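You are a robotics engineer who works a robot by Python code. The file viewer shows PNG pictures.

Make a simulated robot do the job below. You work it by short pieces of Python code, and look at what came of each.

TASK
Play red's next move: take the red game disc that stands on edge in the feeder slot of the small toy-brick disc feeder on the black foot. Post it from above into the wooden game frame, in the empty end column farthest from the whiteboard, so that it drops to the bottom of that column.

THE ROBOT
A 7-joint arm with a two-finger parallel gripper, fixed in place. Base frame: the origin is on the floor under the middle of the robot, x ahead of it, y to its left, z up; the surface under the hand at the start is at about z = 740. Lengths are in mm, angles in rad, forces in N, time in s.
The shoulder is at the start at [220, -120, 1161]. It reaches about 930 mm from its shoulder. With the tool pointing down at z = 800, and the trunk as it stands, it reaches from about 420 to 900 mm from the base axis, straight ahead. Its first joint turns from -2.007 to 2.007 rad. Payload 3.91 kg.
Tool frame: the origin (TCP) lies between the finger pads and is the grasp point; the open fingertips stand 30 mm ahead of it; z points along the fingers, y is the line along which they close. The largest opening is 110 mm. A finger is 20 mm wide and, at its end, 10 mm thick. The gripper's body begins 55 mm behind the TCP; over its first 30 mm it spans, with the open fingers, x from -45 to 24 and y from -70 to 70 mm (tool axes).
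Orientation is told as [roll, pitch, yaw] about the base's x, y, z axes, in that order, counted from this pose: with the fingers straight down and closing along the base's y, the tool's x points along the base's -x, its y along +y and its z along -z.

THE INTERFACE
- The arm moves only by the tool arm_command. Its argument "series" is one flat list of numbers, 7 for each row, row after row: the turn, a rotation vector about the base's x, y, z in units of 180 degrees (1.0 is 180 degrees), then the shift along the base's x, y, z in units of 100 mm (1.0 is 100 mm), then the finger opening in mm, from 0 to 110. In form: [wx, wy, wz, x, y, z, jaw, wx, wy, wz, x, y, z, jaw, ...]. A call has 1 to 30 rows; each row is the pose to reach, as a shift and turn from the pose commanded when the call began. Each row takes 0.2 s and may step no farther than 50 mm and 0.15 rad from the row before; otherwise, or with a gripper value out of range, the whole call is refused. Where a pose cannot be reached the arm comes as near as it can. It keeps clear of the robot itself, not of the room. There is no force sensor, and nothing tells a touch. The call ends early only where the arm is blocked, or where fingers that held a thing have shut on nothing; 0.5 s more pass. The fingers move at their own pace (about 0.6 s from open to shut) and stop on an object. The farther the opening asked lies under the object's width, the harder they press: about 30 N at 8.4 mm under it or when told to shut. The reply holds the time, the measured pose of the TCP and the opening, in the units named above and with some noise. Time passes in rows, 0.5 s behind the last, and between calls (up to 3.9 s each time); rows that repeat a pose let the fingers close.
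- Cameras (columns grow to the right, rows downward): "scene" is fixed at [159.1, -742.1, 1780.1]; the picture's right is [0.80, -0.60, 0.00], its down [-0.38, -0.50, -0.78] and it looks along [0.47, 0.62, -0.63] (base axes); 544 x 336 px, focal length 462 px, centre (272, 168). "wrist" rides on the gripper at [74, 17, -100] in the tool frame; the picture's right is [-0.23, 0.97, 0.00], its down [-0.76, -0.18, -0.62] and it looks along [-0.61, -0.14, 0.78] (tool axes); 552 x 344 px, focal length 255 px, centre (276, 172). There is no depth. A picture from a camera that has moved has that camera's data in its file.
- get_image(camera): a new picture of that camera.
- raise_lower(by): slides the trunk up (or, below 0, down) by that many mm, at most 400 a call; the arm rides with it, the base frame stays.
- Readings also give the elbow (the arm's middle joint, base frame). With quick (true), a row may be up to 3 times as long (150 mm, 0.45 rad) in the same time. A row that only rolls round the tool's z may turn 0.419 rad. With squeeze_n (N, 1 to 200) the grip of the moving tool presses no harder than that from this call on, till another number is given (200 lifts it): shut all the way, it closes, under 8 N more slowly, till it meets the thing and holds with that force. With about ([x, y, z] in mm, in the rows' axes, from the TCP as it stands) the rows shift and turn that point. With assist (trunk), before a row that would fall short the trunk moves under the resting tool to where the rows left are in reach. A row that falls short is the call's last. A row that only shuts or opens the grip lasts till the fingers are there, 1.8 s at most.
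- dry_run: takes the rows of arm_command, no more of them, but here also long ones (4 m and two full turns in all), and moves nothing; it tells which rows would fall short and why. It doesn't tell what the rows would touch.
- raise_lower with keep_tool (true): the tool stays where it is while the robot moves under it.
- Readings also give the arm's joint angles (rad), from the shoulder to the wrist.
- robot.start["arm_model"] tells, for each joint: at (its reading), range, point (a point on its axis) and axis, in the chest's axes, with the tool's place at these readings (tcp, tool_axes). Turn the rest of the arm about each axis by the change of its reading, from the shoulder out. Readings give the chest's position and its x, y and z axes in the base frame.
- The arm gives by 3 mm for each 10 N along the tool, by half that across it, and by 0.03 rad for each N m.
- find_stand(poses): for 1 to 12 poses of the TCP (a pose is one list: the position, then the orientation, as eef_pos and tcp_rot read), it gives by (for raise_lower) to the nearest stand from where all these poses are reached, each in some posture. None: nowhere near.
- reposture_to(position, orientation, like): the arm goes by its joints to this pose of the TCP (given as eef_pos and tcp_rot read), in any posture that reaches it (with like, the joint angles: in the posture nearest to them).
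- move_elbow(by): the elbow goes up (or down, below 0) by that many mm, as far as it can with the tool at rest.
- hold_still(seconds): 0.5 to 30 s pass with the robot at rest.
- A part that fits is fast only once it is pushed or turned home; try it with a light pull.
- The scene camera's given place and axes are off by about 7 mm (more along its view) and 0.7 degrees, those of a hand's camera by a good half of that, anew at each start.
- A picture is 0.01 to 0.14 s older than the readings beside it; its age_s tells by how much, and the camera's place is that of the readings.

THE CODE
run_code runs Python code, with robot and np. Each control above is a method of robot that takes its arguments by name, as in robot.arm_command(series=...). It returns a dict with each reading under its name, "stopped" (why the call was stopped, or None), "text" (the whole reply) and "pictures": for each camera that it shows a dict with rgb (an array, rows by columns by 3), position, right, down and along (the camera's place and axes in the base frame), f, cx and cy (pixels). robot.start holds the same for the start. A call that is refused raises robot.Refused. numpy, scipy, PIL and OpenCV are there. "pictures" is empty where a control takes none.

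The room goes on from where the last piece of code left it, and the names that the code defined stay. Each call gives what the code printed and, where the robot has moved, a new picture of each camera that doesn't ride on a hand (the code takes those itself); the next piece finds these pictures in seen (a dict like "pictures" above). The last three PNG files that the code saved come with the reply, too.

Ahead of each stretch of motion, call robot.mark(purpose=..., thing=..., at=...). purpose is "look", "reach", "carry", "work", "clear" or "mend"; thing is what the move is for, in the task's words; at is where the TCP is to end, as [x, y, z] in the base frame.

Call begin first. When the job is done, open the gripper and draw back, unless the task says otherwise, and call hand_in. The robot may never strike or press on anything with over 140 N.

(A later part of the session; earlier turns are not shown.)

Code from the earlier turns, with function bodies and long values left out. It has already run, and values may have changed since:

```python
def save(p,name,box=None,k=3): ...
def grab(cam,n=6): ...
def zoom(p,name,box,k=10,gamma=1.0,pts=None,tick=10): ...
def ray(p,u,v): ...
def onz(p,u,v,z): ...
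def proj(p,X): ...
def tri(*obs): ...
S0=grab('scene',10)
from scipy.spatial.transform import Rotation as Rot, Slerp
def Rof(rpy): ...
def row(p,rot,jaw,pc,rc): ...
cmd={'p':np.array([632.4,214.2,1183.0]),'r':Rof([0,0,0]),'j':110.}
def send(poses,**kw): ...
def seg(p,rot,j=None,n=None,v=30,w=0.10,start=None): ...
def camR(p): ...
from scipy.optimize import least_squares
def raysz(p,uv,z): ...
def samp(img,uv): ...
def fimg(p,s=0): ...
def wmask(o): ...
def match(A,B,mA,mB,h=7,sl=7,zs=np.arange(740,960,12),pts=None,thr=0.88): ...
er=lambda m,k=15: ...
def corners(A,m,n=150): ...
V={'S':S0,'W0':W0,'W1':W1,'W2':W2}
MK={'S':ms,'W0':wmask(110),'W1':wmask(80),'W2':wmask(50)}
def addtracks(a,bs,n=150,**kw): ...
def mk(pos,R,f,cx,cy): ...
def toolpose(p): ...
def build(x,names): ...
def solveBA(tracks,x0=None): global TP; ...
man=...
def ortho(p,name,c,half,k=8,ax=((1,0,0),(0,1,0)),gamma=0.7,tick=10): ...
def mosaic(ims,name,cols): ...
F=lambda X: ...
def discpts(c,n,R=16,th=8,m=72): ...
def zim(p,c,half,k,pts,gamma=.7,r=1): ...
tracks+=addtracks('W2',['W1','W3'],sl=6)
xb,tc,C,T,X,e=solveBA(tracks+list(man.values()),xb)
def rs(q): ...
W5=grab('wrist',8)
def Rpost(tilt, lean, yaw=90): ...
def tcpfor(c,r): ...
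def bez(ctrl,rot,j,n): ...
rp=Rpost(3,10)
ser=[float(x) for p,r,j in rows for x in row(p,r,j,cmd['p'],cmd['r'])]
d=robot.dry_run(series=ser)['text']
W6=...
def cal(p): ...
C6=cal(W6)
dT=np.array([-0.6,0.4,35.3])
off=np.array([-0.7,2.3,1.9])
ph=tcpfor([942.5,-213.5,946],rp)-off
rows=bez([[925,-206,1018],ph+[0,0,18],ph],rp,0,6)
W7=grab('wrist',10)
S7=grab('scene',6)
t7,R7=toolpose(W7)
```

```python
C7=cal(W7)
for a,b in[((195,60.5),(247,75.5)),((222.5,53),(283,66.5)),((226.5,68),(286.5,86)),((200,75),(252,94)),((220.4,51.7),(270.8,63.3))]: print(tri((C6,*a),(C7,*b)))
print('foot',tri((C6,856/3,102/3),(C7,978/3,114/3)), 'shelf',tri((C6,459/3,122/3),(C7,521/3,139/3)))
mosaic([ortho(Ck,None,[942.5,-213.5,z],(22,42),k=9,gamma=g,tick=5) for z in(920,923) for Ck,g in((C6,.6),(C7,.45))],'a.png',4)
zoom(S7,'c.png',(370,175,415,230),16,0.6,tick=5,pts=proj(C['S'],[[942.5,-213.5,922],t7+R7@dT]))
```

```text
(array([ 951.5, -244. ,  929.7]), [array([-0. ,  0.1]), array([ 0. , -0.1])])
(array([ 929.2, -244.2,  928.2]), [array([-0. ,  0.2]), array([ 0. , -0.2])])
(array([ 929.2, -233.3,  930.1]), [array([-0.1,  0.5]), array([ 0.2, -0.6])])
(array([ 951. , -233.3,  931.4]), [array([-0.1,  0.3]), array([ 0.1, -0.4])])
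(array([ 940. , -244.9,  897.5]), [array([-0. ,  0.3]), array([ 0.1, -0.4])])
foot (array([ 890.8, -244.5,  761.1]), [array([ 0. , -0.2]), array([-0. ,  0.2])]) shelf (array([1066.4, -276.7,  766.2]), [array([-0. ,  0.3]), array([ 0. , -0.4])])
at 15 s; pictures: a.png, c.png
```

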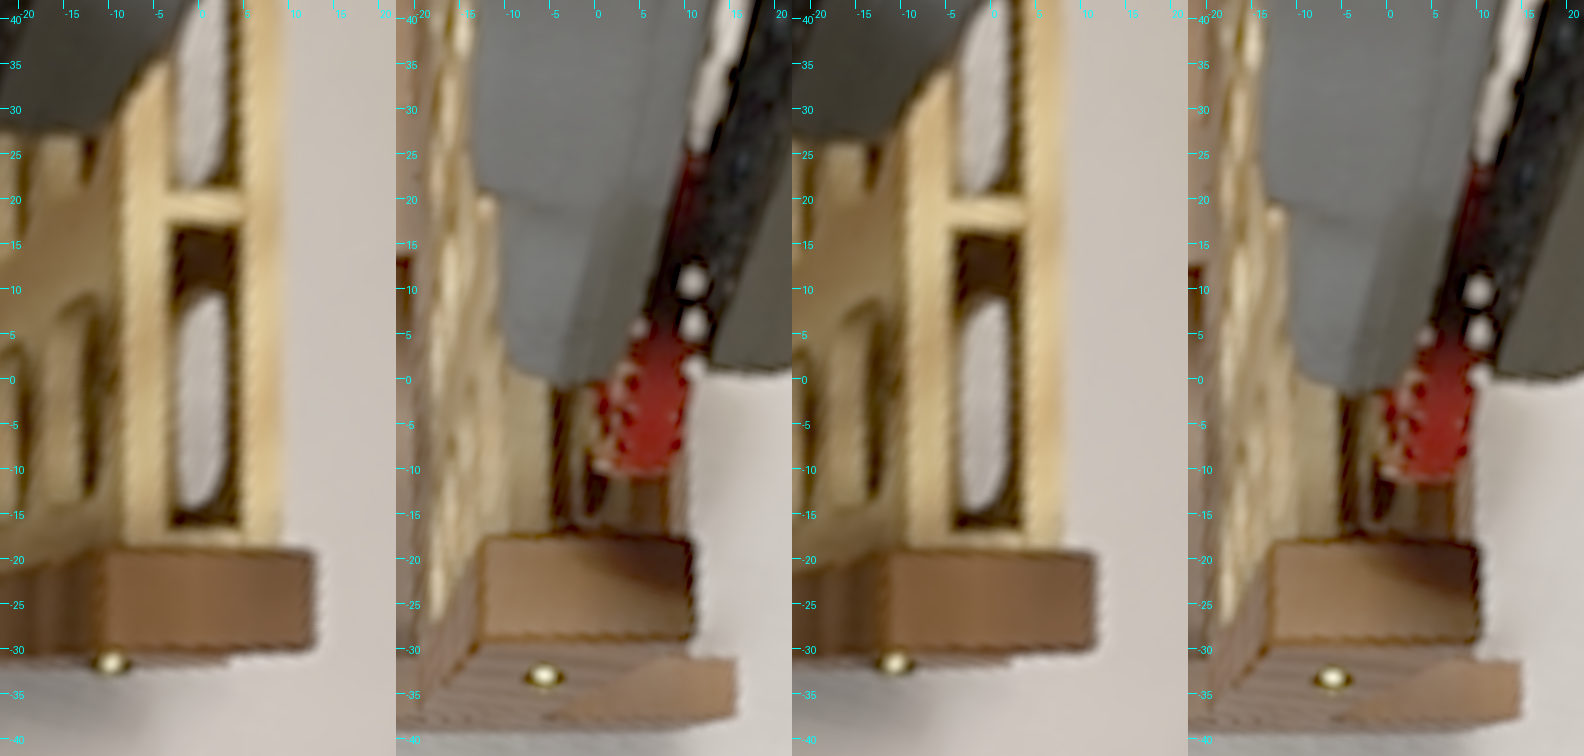

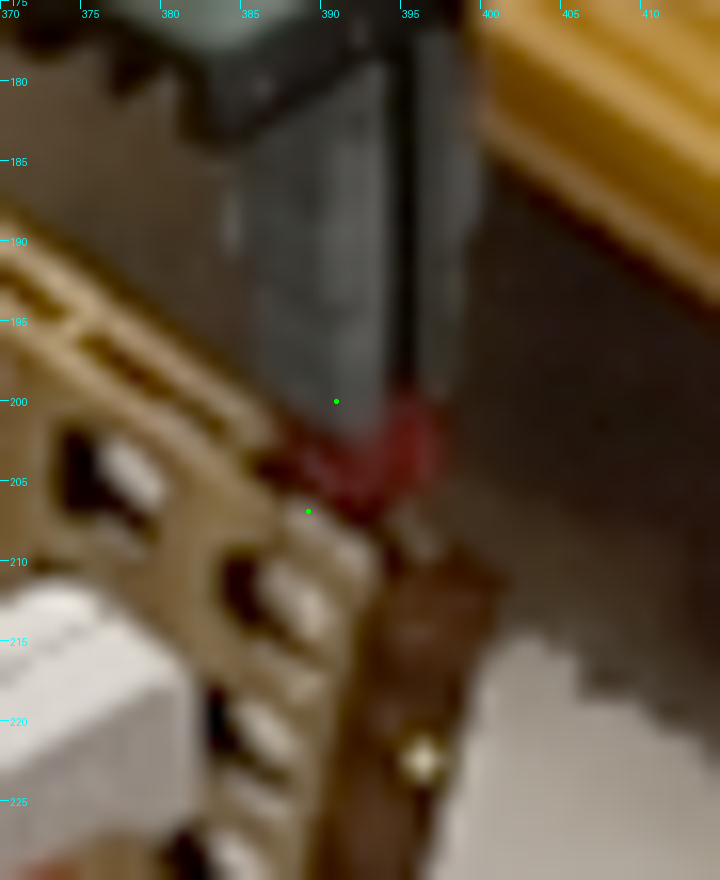

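```python
V['W6']=W6;V['W7']=W7
m6=wmask(6);m6[95:125,252:280]=0;MK['W6']=m6;MK['W7']=m6
tracks2=addtracks('W6',['W7','S','W0'],sl=5,zs=np.arange(740,960,10))+addtracks('W7',['W6','S'],sl=5,zs=np.arange(740,960,10))
man2={'p%d'%i:{'W6':a,'W7':b} for i,(a,b) in enumerate([((195,60.5),(247,75.5)),((222.5,53),(283,66.5)),((226.5,68),(286.5,86)),((200,75),(252,94))])}
man2['pin']={'W6':(220.4,51.7),'W7':(270.8,63.3),'S':(396.4,222.4)}
man2['div']={'W6':(228,116.5),'S':(384.6,203)}
man2['shelf']={'W6':(153,40.7),'W7':(173.7,46.3),'S':(428.7,244.7)}
allt=tracks+list(man.values())+tracks2+list(man2.values())
xb,tc,C,T,X,e=solveBA(allt,xb)
for n,a,b in zip(man2,X[-len(man2):],e[-len(man2):]):print(n,a.round(1),b.round(2))
t7,R7=T['W7'];print('disc',t7+R7@dT,'normal',R7[:,1])
print(np.sort([Xi[2] for t,Xi,ee in zip(allt,X,e) if 'W6' in t and 'W7' in t and ee<.7]).round())
```

```text
W6 150 65 {'W7': 31, 'S': 42, 'W0': 9}
W7 139 46 {'W6': 45, 'S': 11}
median err 0.2792214918675658 inl 344 390
mount [-2.89  3.82  1.4 ] [-0.0028 -0.0039  0.0053] sd [0.5905 0.3675 1.2237 0.0021 0.0023 0.0017]
scene [ 1.8  5.7 -1.5] [-0.0022  0.0021  0.002 ] misc [-0.0013  0.0026  0.7565 -0.1318 -0.2246]
[[-0.132  0.17   0.431  0.    -0.    -0.001]
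 [-0.395 -0.472  0.24  -0.    -0.    -0.   ]
 [ 0.45  -0.14  -0.516  0.     0.001 -0.   ]
 [-0.539  0.172  0.193 -0.    -0.     0.   ]
 [ 0.085  0.38  -0.01   0.     0.001  0.001]
 [ 0.478 -0.271 -0.351  0.    -0.001 -0.001]]
fing [ 0.5 -1.   0.9  1.1  1.2  1.3  1.   0.3  0.6 -0.6 -0.1  0.8 -0.9 -0.9 -0.4 -0.6  0.4  1.1 -0.9  0.  -1.1 -0.6 -0.2 -0.4 -0.9  0.9  0.4 -0.3]
p0 [ 952.8 -243.9  926.4] 0.34
p1 [ 930.  -244.   925.4] 0.23
p2 [ 930.1 -233.   927.2] 0.34
p3 [ 952.4 -232.9  928.1] 0.1
pin [ 941.5 -244.6  891.6] 0.66
div [ 943.  -194.7  922.5] 0.37
shelf [1080.1 -278.6  740.2] 0.67
disc [ 943.16824757 -214.47567794  947.10335772] normal [-0.99824982  0.00081664 -0.05913225]
[739. 740. 743. 744. 744. 744. 745. 746. 747. 748. 749. 750. 750. 750. 750. 750. 750. 751. 751. 751. 751. 752. 752. 756. 758. 760. 761. 761. 762. 762. 766.
 766. 892. 909. 911. 912. 914. 914. 915. 915. 916. 916. 917. 917. 918. 919. 919. 919. 919. 920. 920. 920. 921. 921. 921. 921. 922. 922. 923. 925. 926. 926.
 927. 927. 928. 937. 940.]
at 15 s; pictures: none, as the robot has not moved
```

```python
p=cmd['p'].copy()
send([(p+[-1.8,0.2,-1.5],rp,0),(p+[-2.3,0.3,-4.5],rp,0)])
W8=grab('wrist',12);S8=grab('scene',6);t8,R8=toolpose(W8);c8=t8+R8@dT;print(t8,c8,R8[:,1])
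C8=cal(W8)
zoom(W8,'a.png',(230,60,305,135),14,0.45,tick=5)
mosaic([ortho(C8,None,[c8[0],c8[1],z],(22,36),k=12,gamma=.45,tick=2) for z in(922,925,928)],'b.png',3)
zoom(S8,'c.png',(370,175,415,230),16,0.6,tick=5,pts=proj(C['S'],discpts(c8,R8[:,1],th=6,m=16)))
```

```text
t: 16.1
eef_pos: [938.2, -208.8, 978.4]
tcp_rot: [-0.063, 0.174, 1.56]
opening: 5.9
joint angles: [0.169, 1.251, 0.321, 0.649, -0.51, 1.222, -1.473]
elbow: [590.1, -170.8, 1247.2]
joints allow a turn about the tool's z of: [4.712, -1.571]
trunk travel left (down, up): [-736.0, 254.0]
chest position: [219.7, -1.2, 1160.8]
chest axes: [[1.0, 0.0, -0.0012], [0.0, 1.0, 0.0006], [0.0012, -0.0006, 1.0]]
cmd [ 939.5 -210.   974.4] [-0.053  0.174  1.562] stopped None
[ 938.7337449  -207.07998168  978.40550684] [ 940.44997157 -212.63085995  943.57947755] [-0.9981257   0.00286551 -0.06113003]
at 16 s; pictures: scene, a.png, b.png, c.png
```

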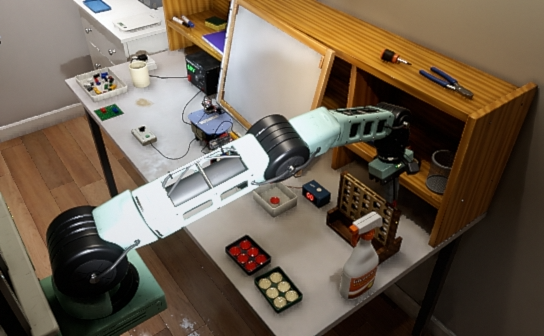

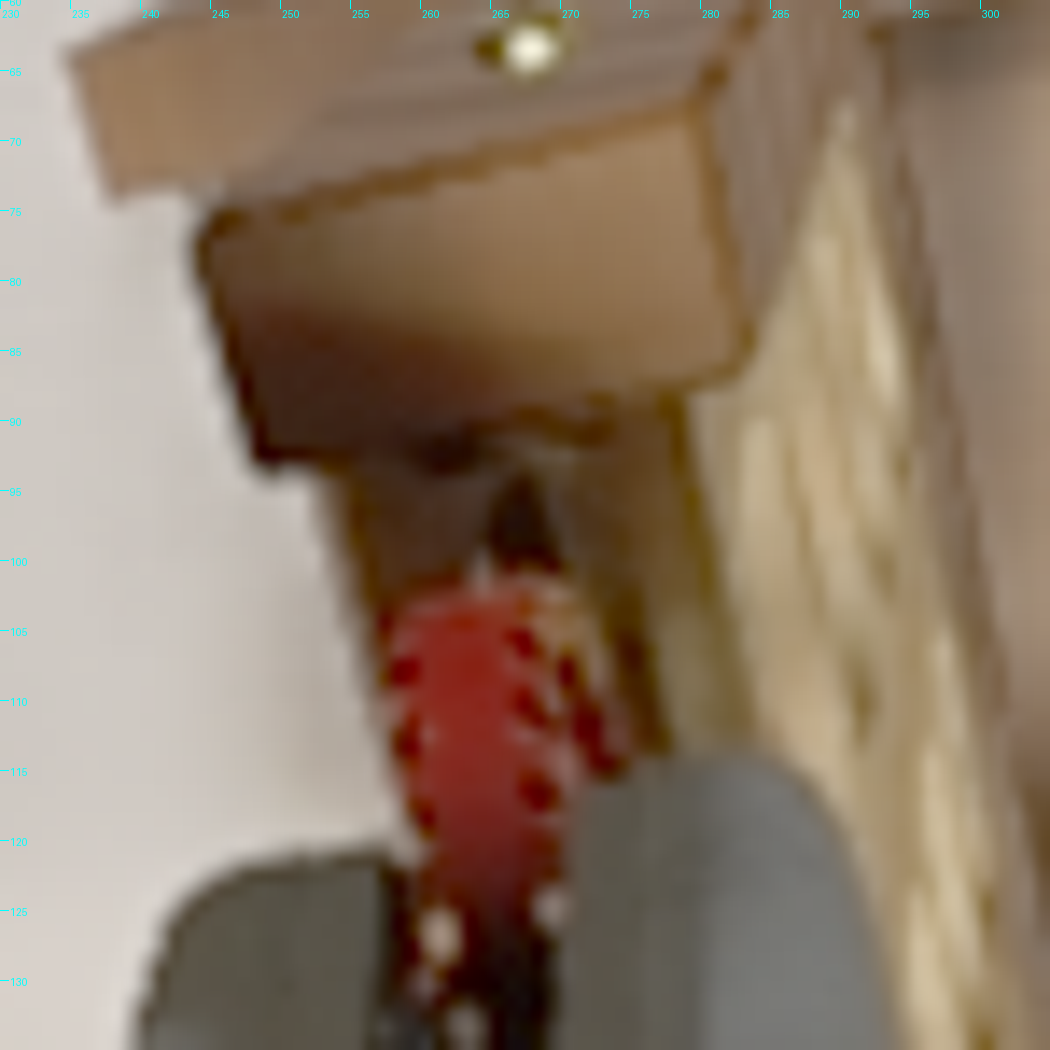

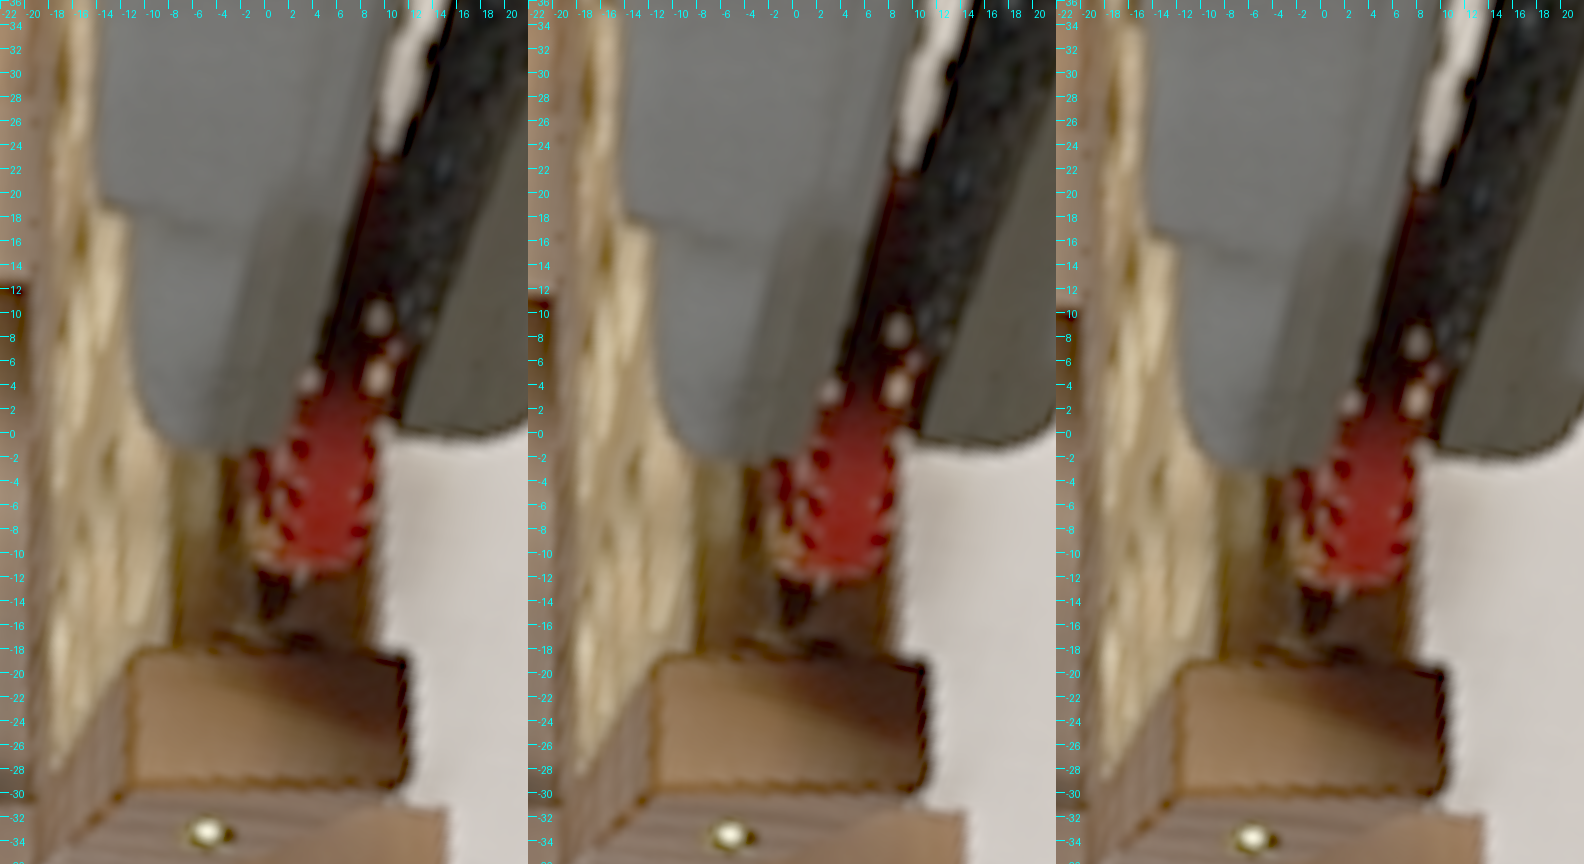

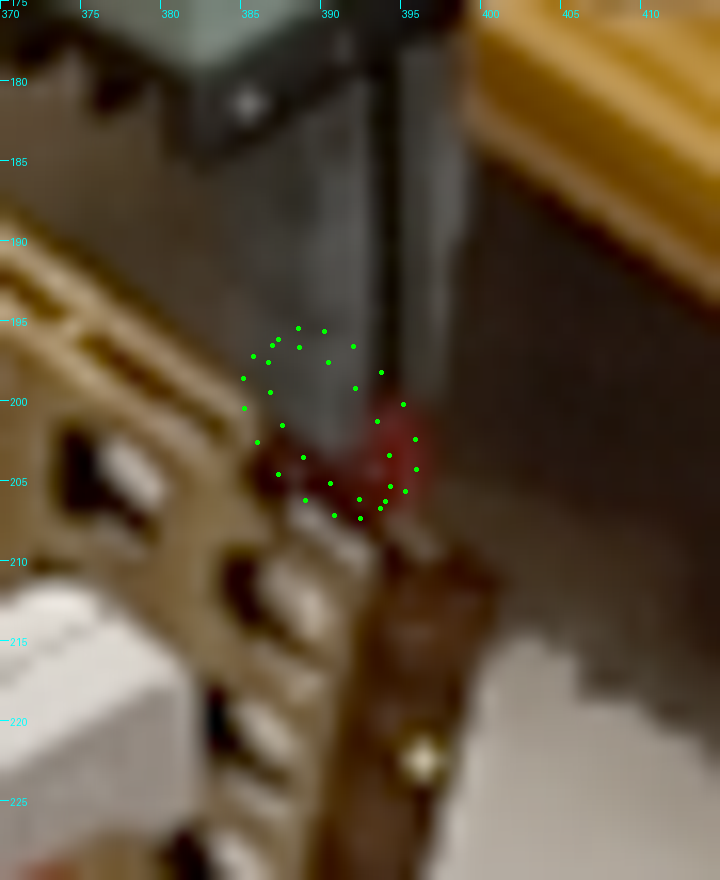

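```python
X7=[(np.array(t['W7'],float),Xi) for t,Xi,ee in zip(allt,X,e) if 'W7' in t and 'W6' in t and ee<.7]
def locate(Wn):
    Cn=cal(Wn);pts=np.array([a for a,b in X7]);P=[];U=[]
    for (a,b) in X7:
        m=match(C['W7'],Cn,m6,er(m6,9),h=6,sl=5,zs=[b[2]],pts=[a],thr=.9)
        if m:P.append(raysz(C['W7'],a,b[2]));U.append(m[0])
    P=np.array(P);U=np.array(U);t0,Rt0=toolpose(Wn)
    def cam(q):
        t=t0+q[:3];Rt=Rot.from_rotvec(q[3:]*.002).as_matrix()@Rt0
        c=mk(t+Rt@tc['position'],Rt@camR(tc),tc['f'],276.,172.);c['rgb']=Wn['rgb'];return c,t,Rt
    r=least_squares(lambda q:np.r_[(proj(cam(q)[0],P)-U).ravel()/.3,q/1.5],np.zeros(6),loss='soft_l1')
    c,t,Rt=cam(r.x);print(len(P),'n',np.median(abs(r.fun))*.3,'tool',t.round(2),'disc',(t+Rt@dT).round(2),Rt[:,1].round(4));return c,t,Rt
dT=np.array([-0.6,0.85,35.3])
print('W7 disc',T['W7'][0]+T['W7'][1]@dT)
C8,t8,R8=locate(W8)
mosaic([zim(Wk,(266,115),22,16,proj(tc,discpts(dT,[0,1,0],th=6.4)),gamma=.5) for Wk in(W5,W6)],'c.png',2)
```

```text
W7 disc [ 942.71903515 -214.47531045  947.0767482 ]
60 n 0.09286256560517324 tool [ 939.56 -208.34  979.39] disc [ 940.87 -213.88  944.54] [-0.9981  0.0014 -0.0621]
at 16 s; pictures: c.png
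```

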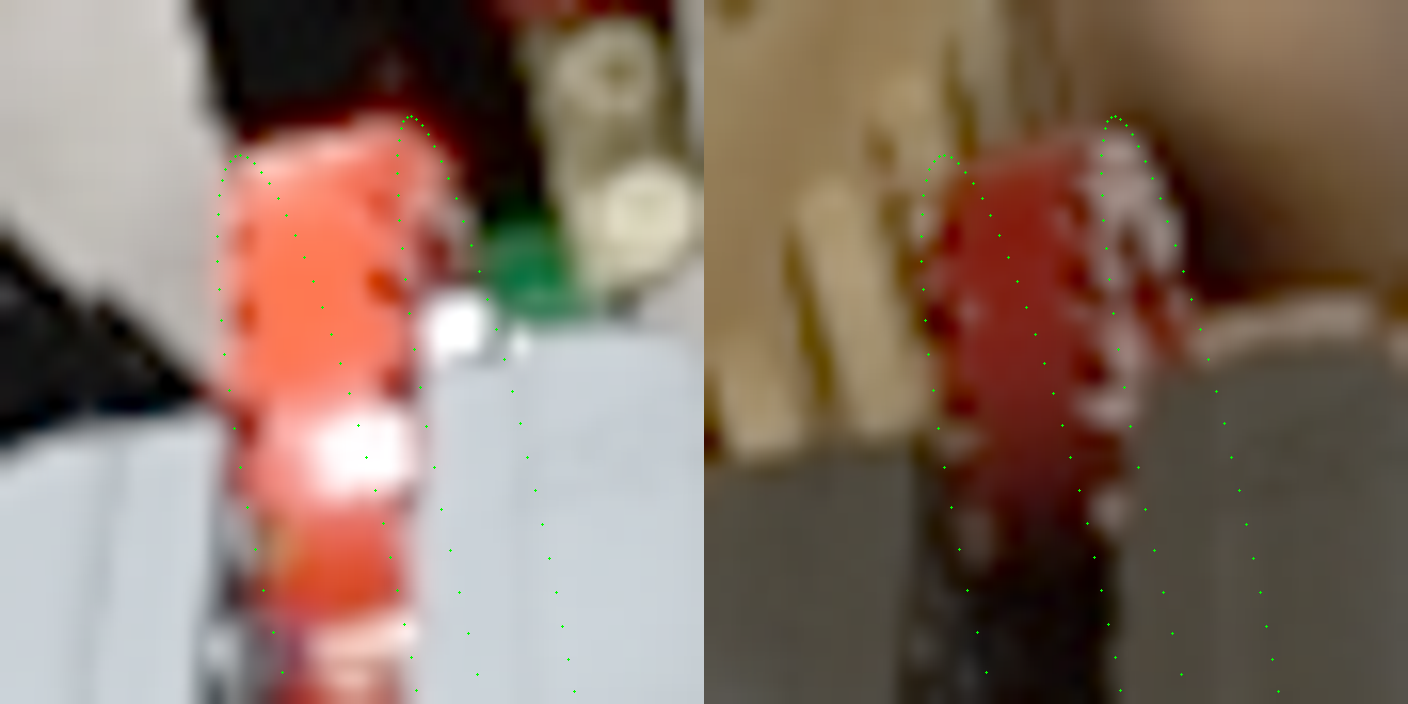

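```python
p=cmd['p'].copy()
send([(p+[-0.9,0,-0.3],rp,0),(p+[-0.9,0,-3],rp,0),(p+[-0.8,0,-6.5],rp,0)])
W9=grab('wrist',12);S9=grab('scene',6)
C9,t9,R9=locate(W9);c9=t9+R9@dT;print(toolpose(W9)[0])
zoom(W9,'a.png',(230,60,305,135),14,0.45,tick=5)
mosaic([ortho(C9,None,[c9[0],c9[1],z],(22,36),k=12,gamma=.45,tick=2) for z in(925,928)],'b.png',2)
zoom(S9,'c.png',(370,175,415,230),16,0.6,tick=5)
```

```text
t: 17.1
eef_pos: [937.0, -208.3, 971.9]
tcp_rot: [-0.052, 0.172, 1.561]
opening: 5.9
joint angles: [0.169, 1.264, 0.321, 0.649, -0.506, 1.218, -1.475]
elbow: [592.7, -173.4, 1241.2]
joints allow a turn about the tool's z of: [4.712, -1.571]
trunk travel left (down, up): [-736.0, 254.0]
chest position: [219.9, -1.2, 1160.6]
chest axes: [[1.0, 0.0, -0.0014], [0.0, 1.0, 0.0006], [0.0014, -0.0006, 1.0]]
cmd [ 938.7 -210.   967.9] [-0.053  0.174  1.562] stopped None
51 n 0.1362293782181041 tool [ 938.54 -207.97  970.75] disc [ 939.59 -213.32  935.86] [-0.9985  0.0022 -0.0547]
[ 938.0623801  -209.32114447  970.45146467]
at 17 s; pictures: scene, a.png, b.png, c.png
```

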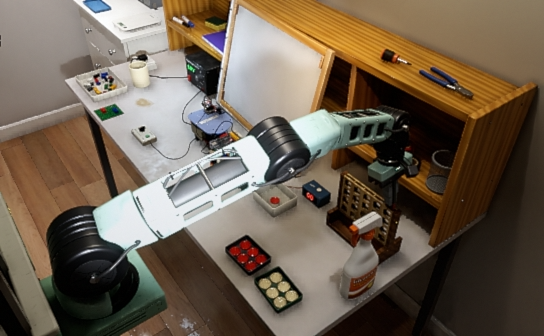

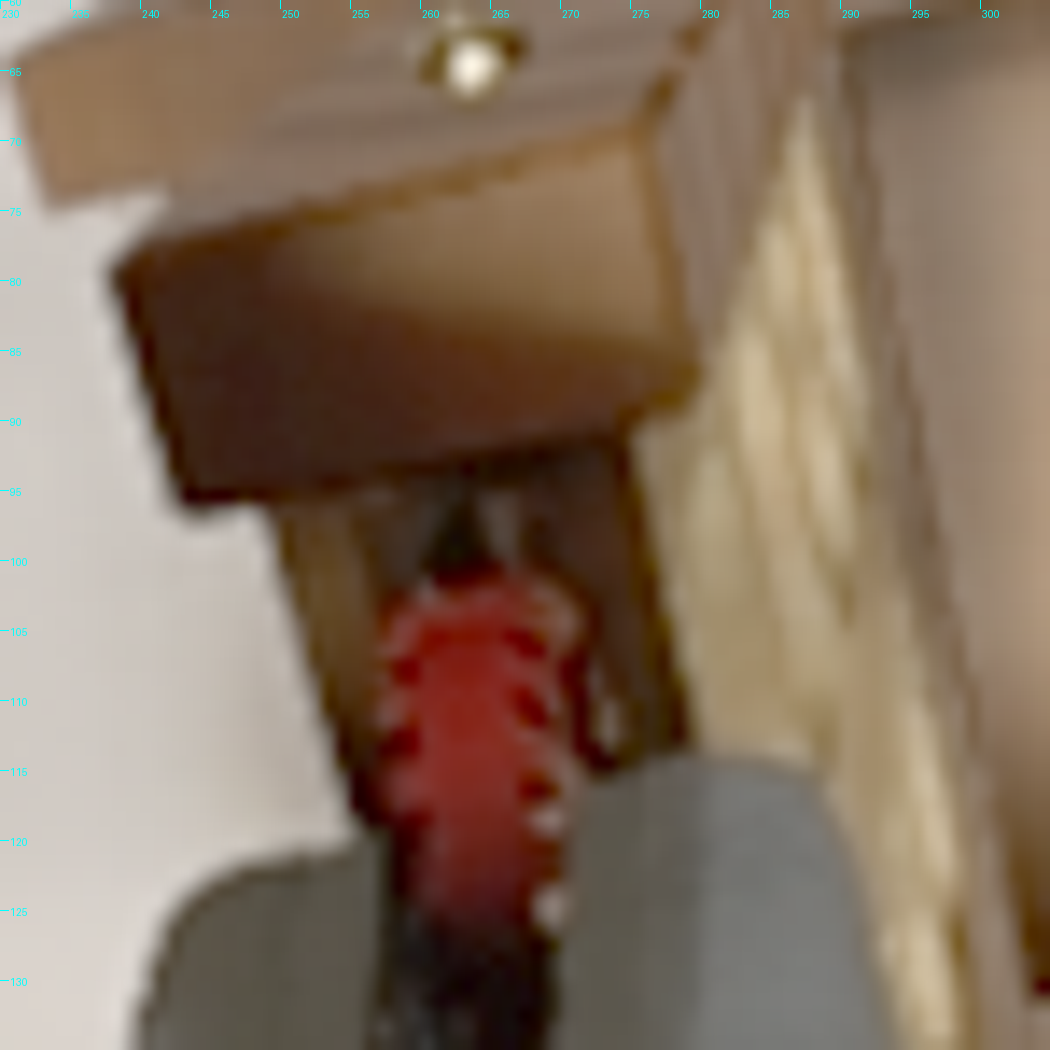

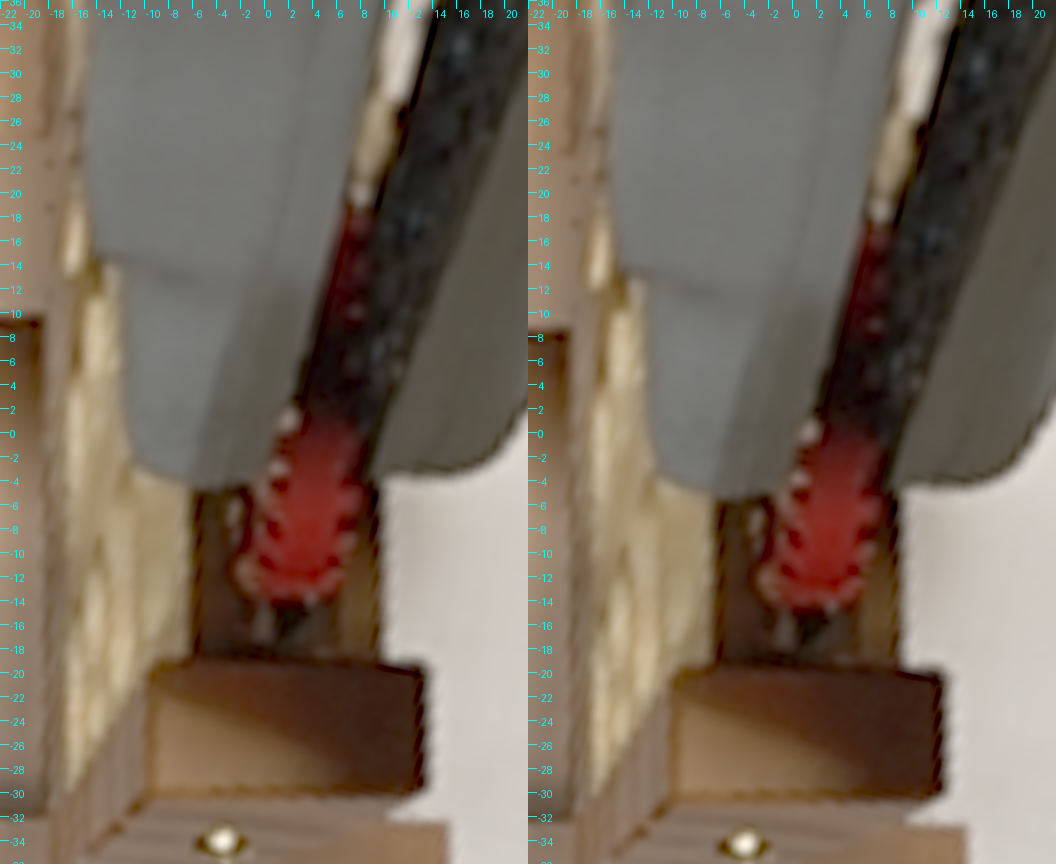

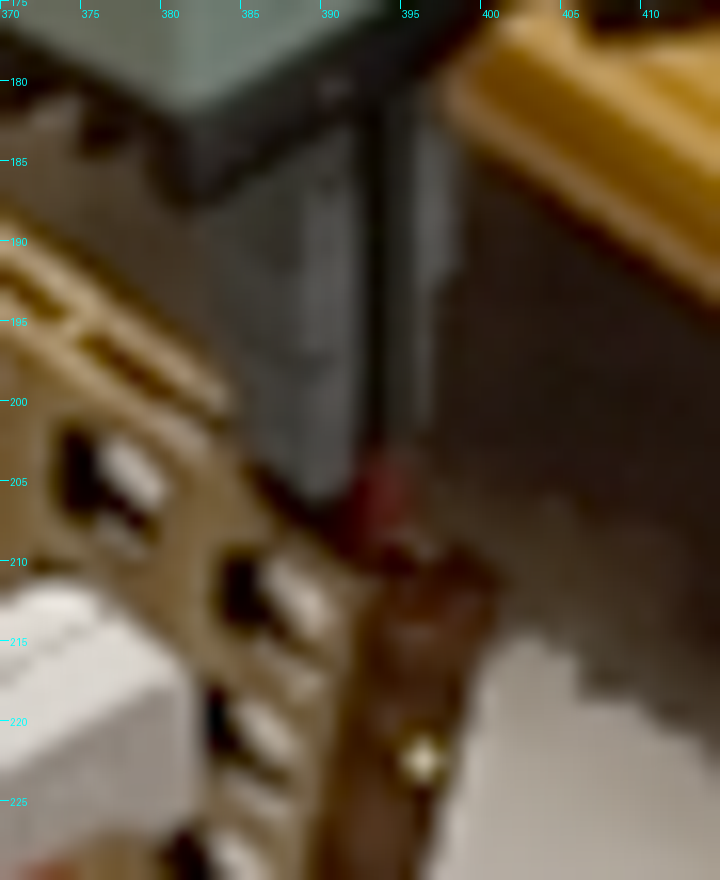

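```python
p=cmd['p'].copy()
send([(p+[0.3,-0.5,-3.5],rp,0),(p+[0.6,-0.8,-6.5],rp,0)])
W10=grab('wrist',6);C10,t10,R10=locate(W10)
zoom(W10,'a.png',(230,60,305,135),10,0.45,tick=5)
if t9[2]-t10[2]>4.5:
    robot.mark(purpose='clear',thing='red game disc, let go into the end column',at=[float(x) for x in cmd['p']])
    send([(cmd['p'],rp,30)])
    W11=grab('wrist',8);S11=grab('scene',10)
    zoom(W11,'b.png',(215,40,345,170),8,0.45); zoom(S11,'c.png',(335,175,415,270),11,0.6)
```

```text
t: 17.9
eef_pos: [938.3, -209.5, 963.0]
tcp_rot: [-0.052, 0.172, 1.561]
opening: 5.9
joint angles: [0.168, 1.279, 0.319, 0.635, -0.506, 1.215, -1.477]
elbow: [592.0, -169.9, 1234.5]
joints allow a turn about the tool's z of: [4.712, -1.571]
trunk travel left (down, up): [-736.0, 254.0]
chest position: [219.9, -1.2, 1160.7]
chest axes: [[1.0, 0.0, -0.0014], [0.0, 1.0, 0.0006], [0.0014, -0.0006, 1.0]]
cmd [ 939.3 -210.8  961.4] [-0.053  0.174  1.562] stopped None
38 n 0.1063098809616676 tool [ 939.93 -208.62  964.07] disc [ 940.93 -213.98  929.18] [-0.9986  0.0021 -0.0534]
t: 18.5
eef_pos: [937.8, -208.6, 963.3]
tcp_rot: [-0.052, 0.168, 1.561]
opening: 29.8
joint angles: [0.169, 1.279, 0.319, 0.635, -0.506, 1.215, -1.478]
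elbow: [590.0, -171.2, 1234.7]
joints allow a turn about the tool's z of: [4.712, -1.571]
trunk travel left (down, up): [-736.0, 254.0]
chest position: [219.9, -1.2, 1160.7]
chest axes: [[1.0, 0.0, -0.0014], [0.0, 1.0, 0.0006], [0.0014, -0.0006, 1.0]]
cmd [ 939.3 -210.8  961.4] [-0.053  0.174  1.562] stopped None
at 19 s; pictures: scene, a.png, b.png, c.png
```

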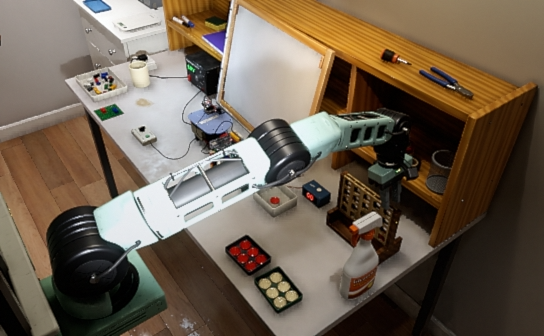

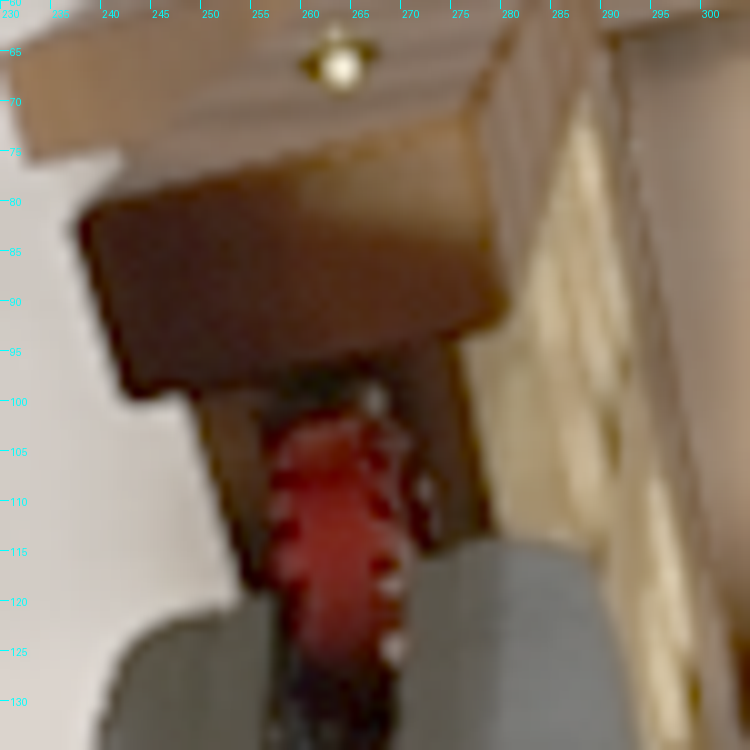

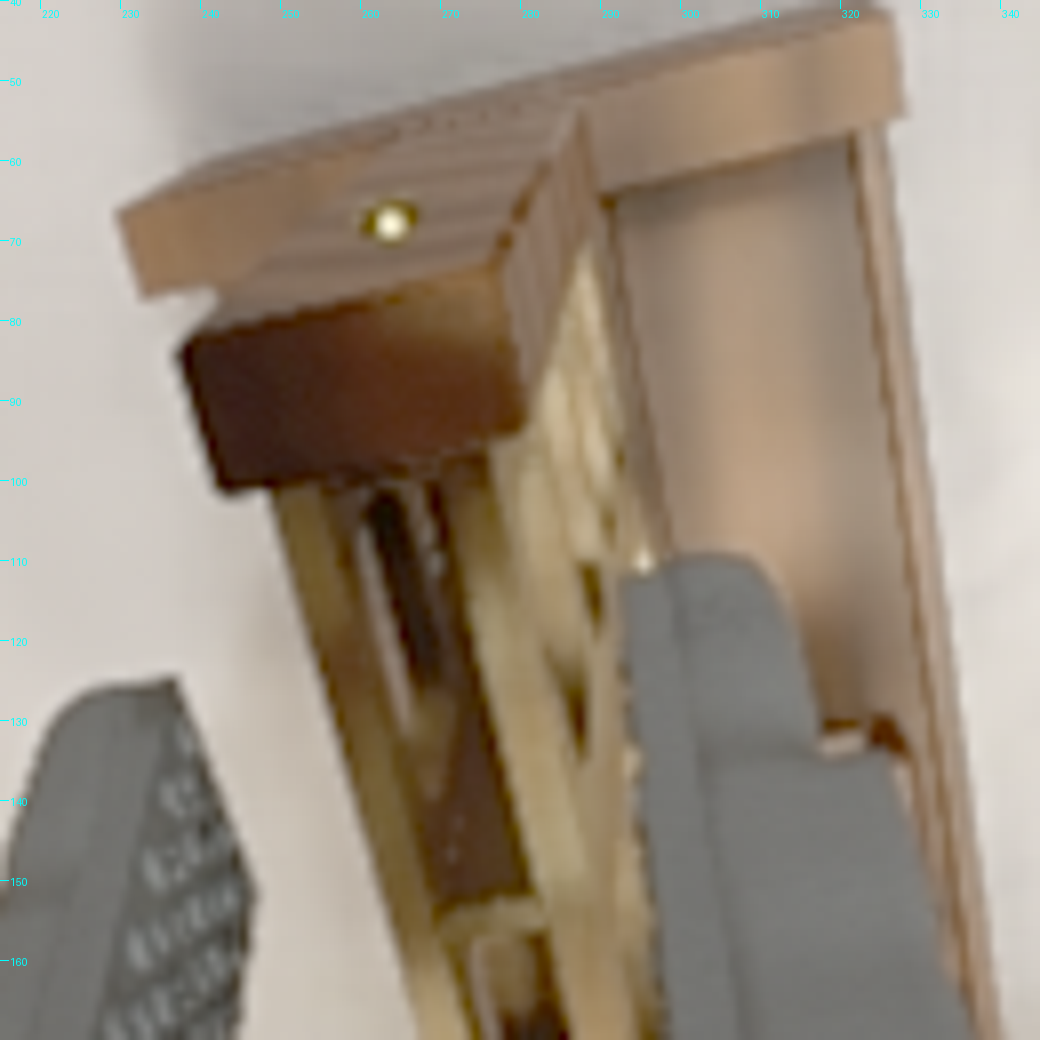

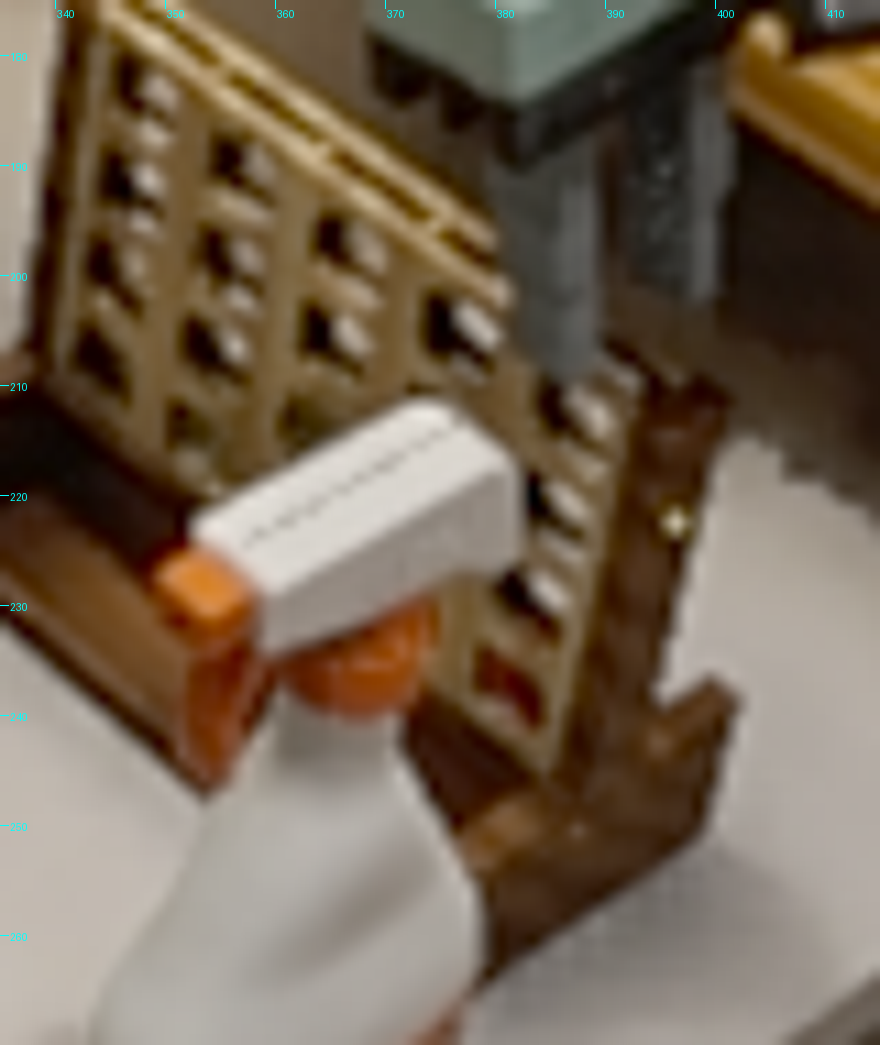

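```python
robot.mark(purpose='clear',thing='wooden game frame',at=[850,-175,1090])
send(bez([cmd['p']+[-4,3,60],[905,-195,1070],[850,-177,1088]],rp,80,8))
W12=grab('wrist',8);S12=grab('scene',10)
save(S12,'s.png');save(W12,'w.png')
mosaic([zim(S0,(370,220),48,7,[],gamma=.6),zim(S12,(370,220),48,7,[],gamma=.6)],'c.png',2)
```

```text
t: 20.6
eef_pos: [849.3, -175.7, 1088.7]
tcp_rot: [-0.051, 0.169, 1.562]
opening: 80.2
joint angles: [0.236, 0.81, 0.368, 1.241, -0.487, 1.124, -1.335]
elbow: [513.5, -178.8, 1397.8]
joints allow a turn about the tool's z of: [5.061, -1.92]
trunk travel left (down, up): [-736.0, 254.0]
chest position: [219.7, -1.2, 1161.1]
chest axes: [[1.0, 0.0, -0.0012], [0.0, 1.0, 0.0006], [0.0012, -0.0006, 1.0]]
cmd [ 850. -177. 1088.] [-0.053  0.174  1.562] stopped None
at 21 s; pictures: scene, s.png, w.png, c.png
```

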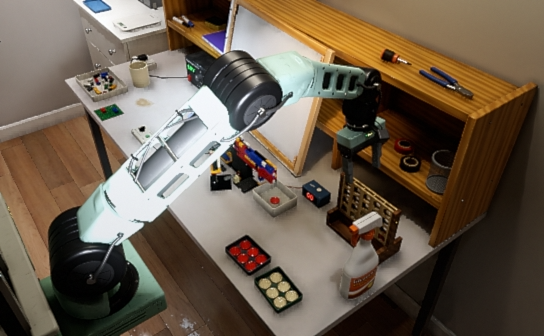

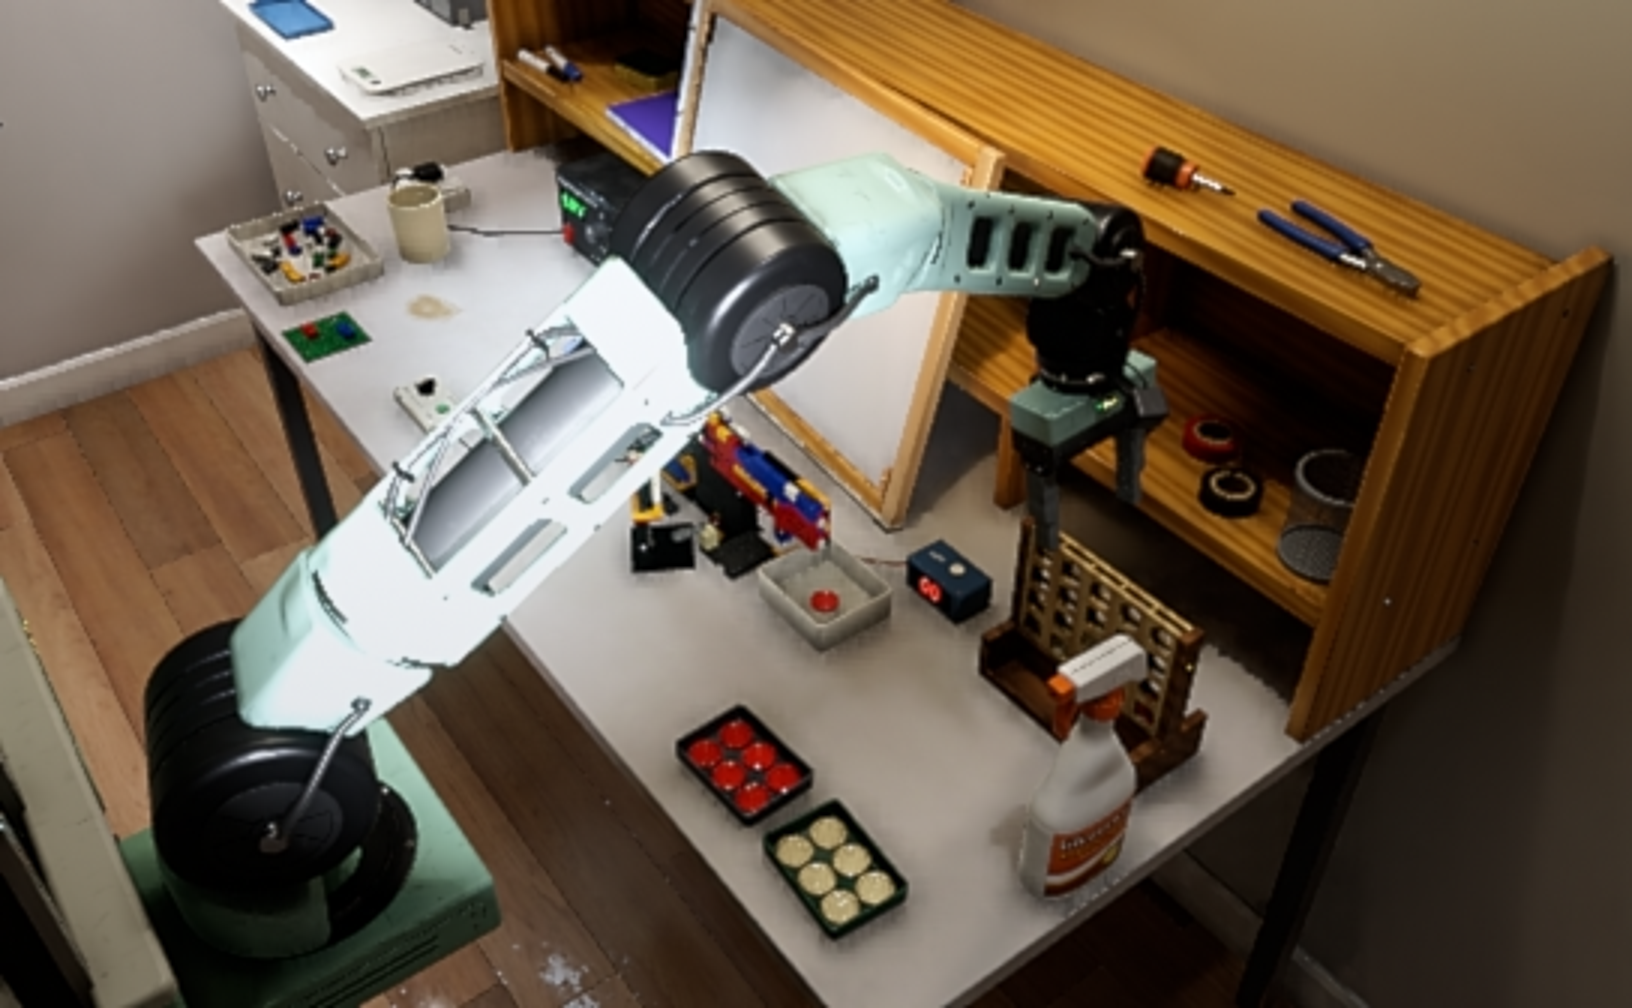

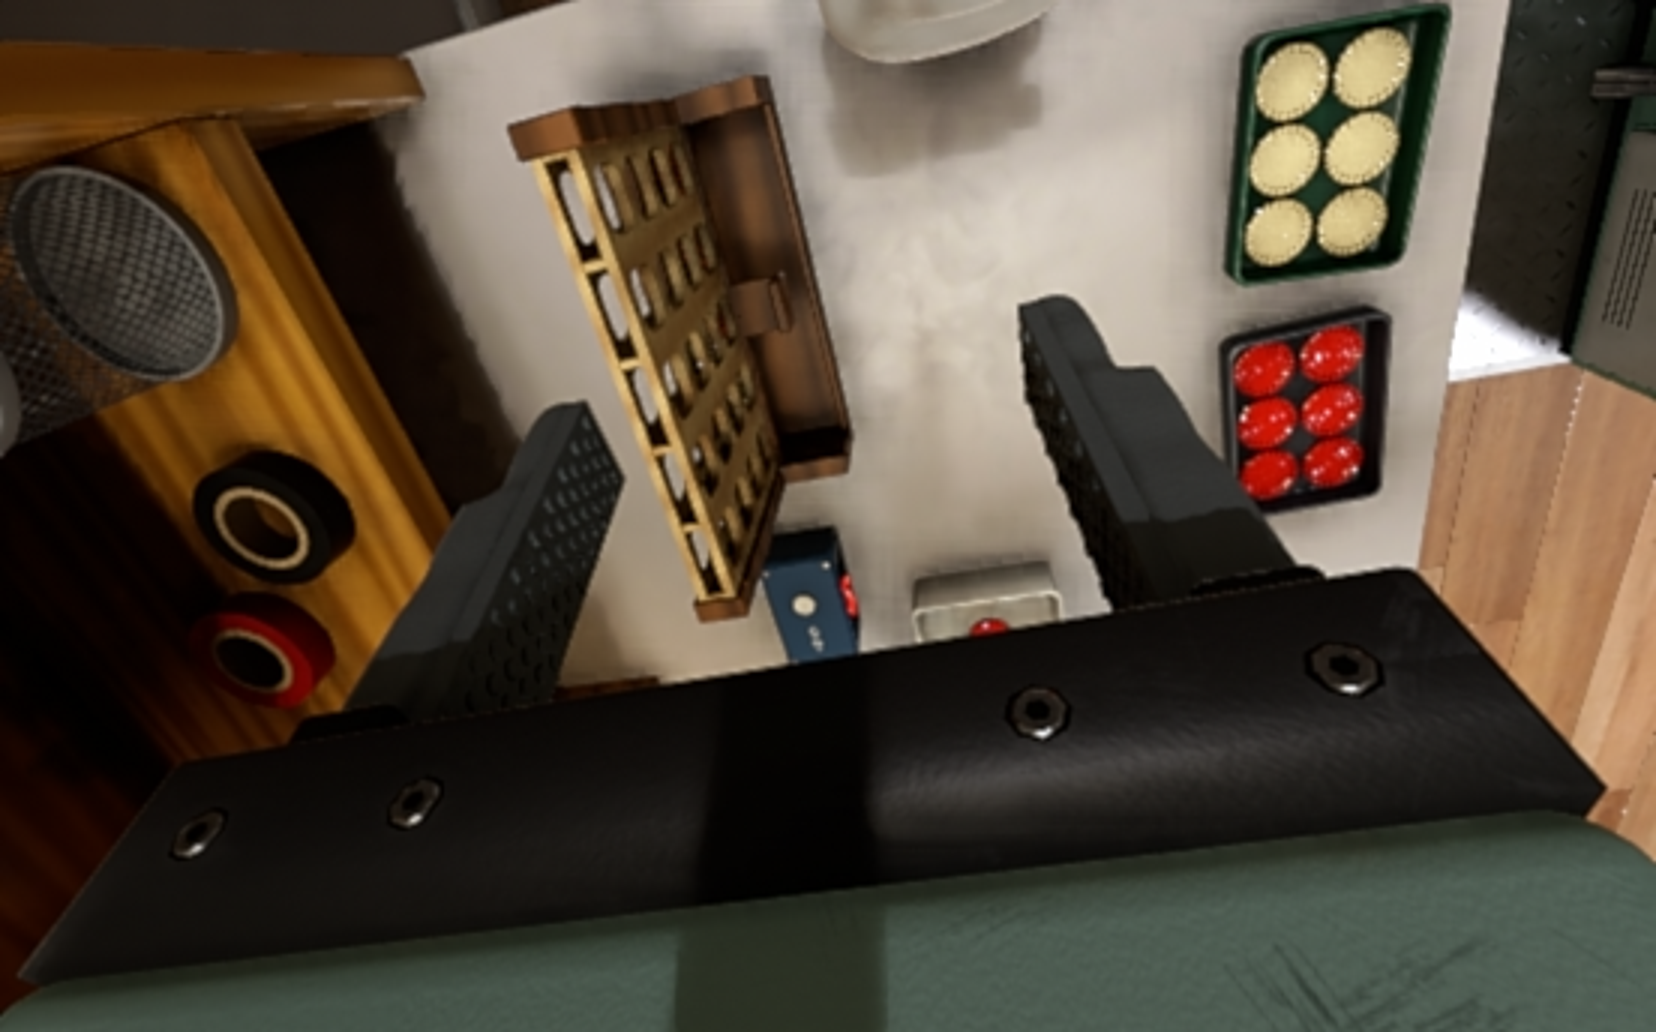

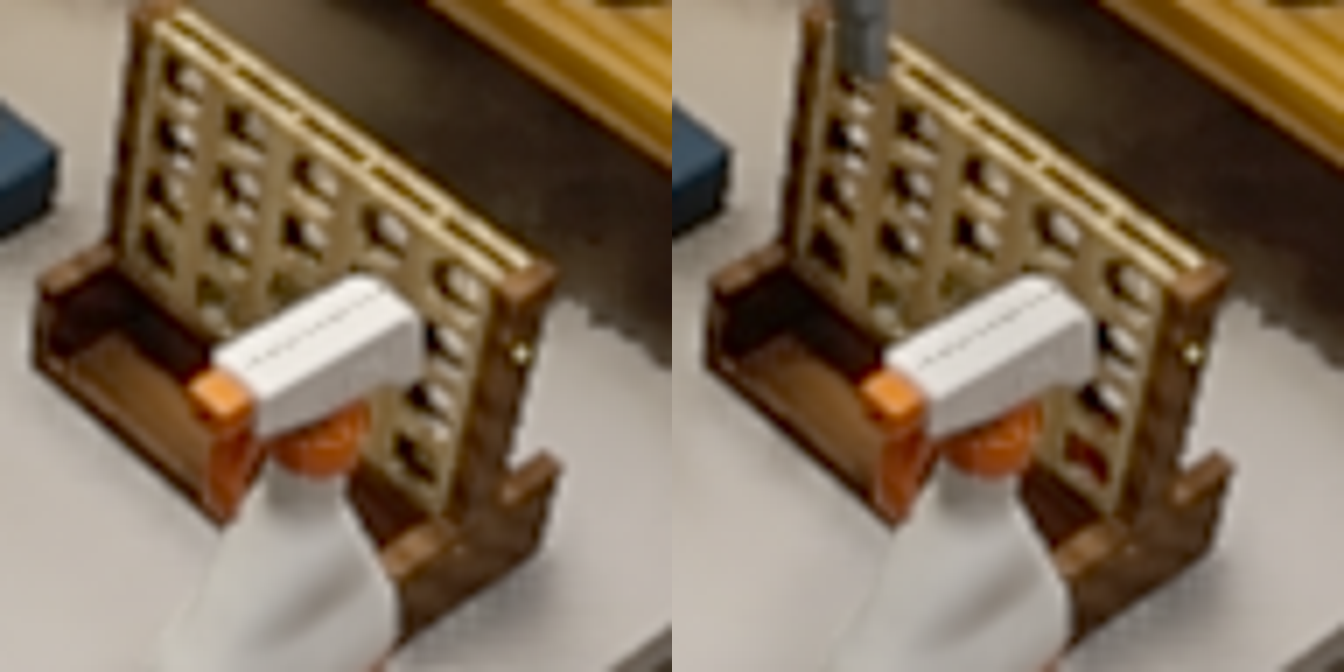

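Request:
hand_in()

```text
Handed in.
```

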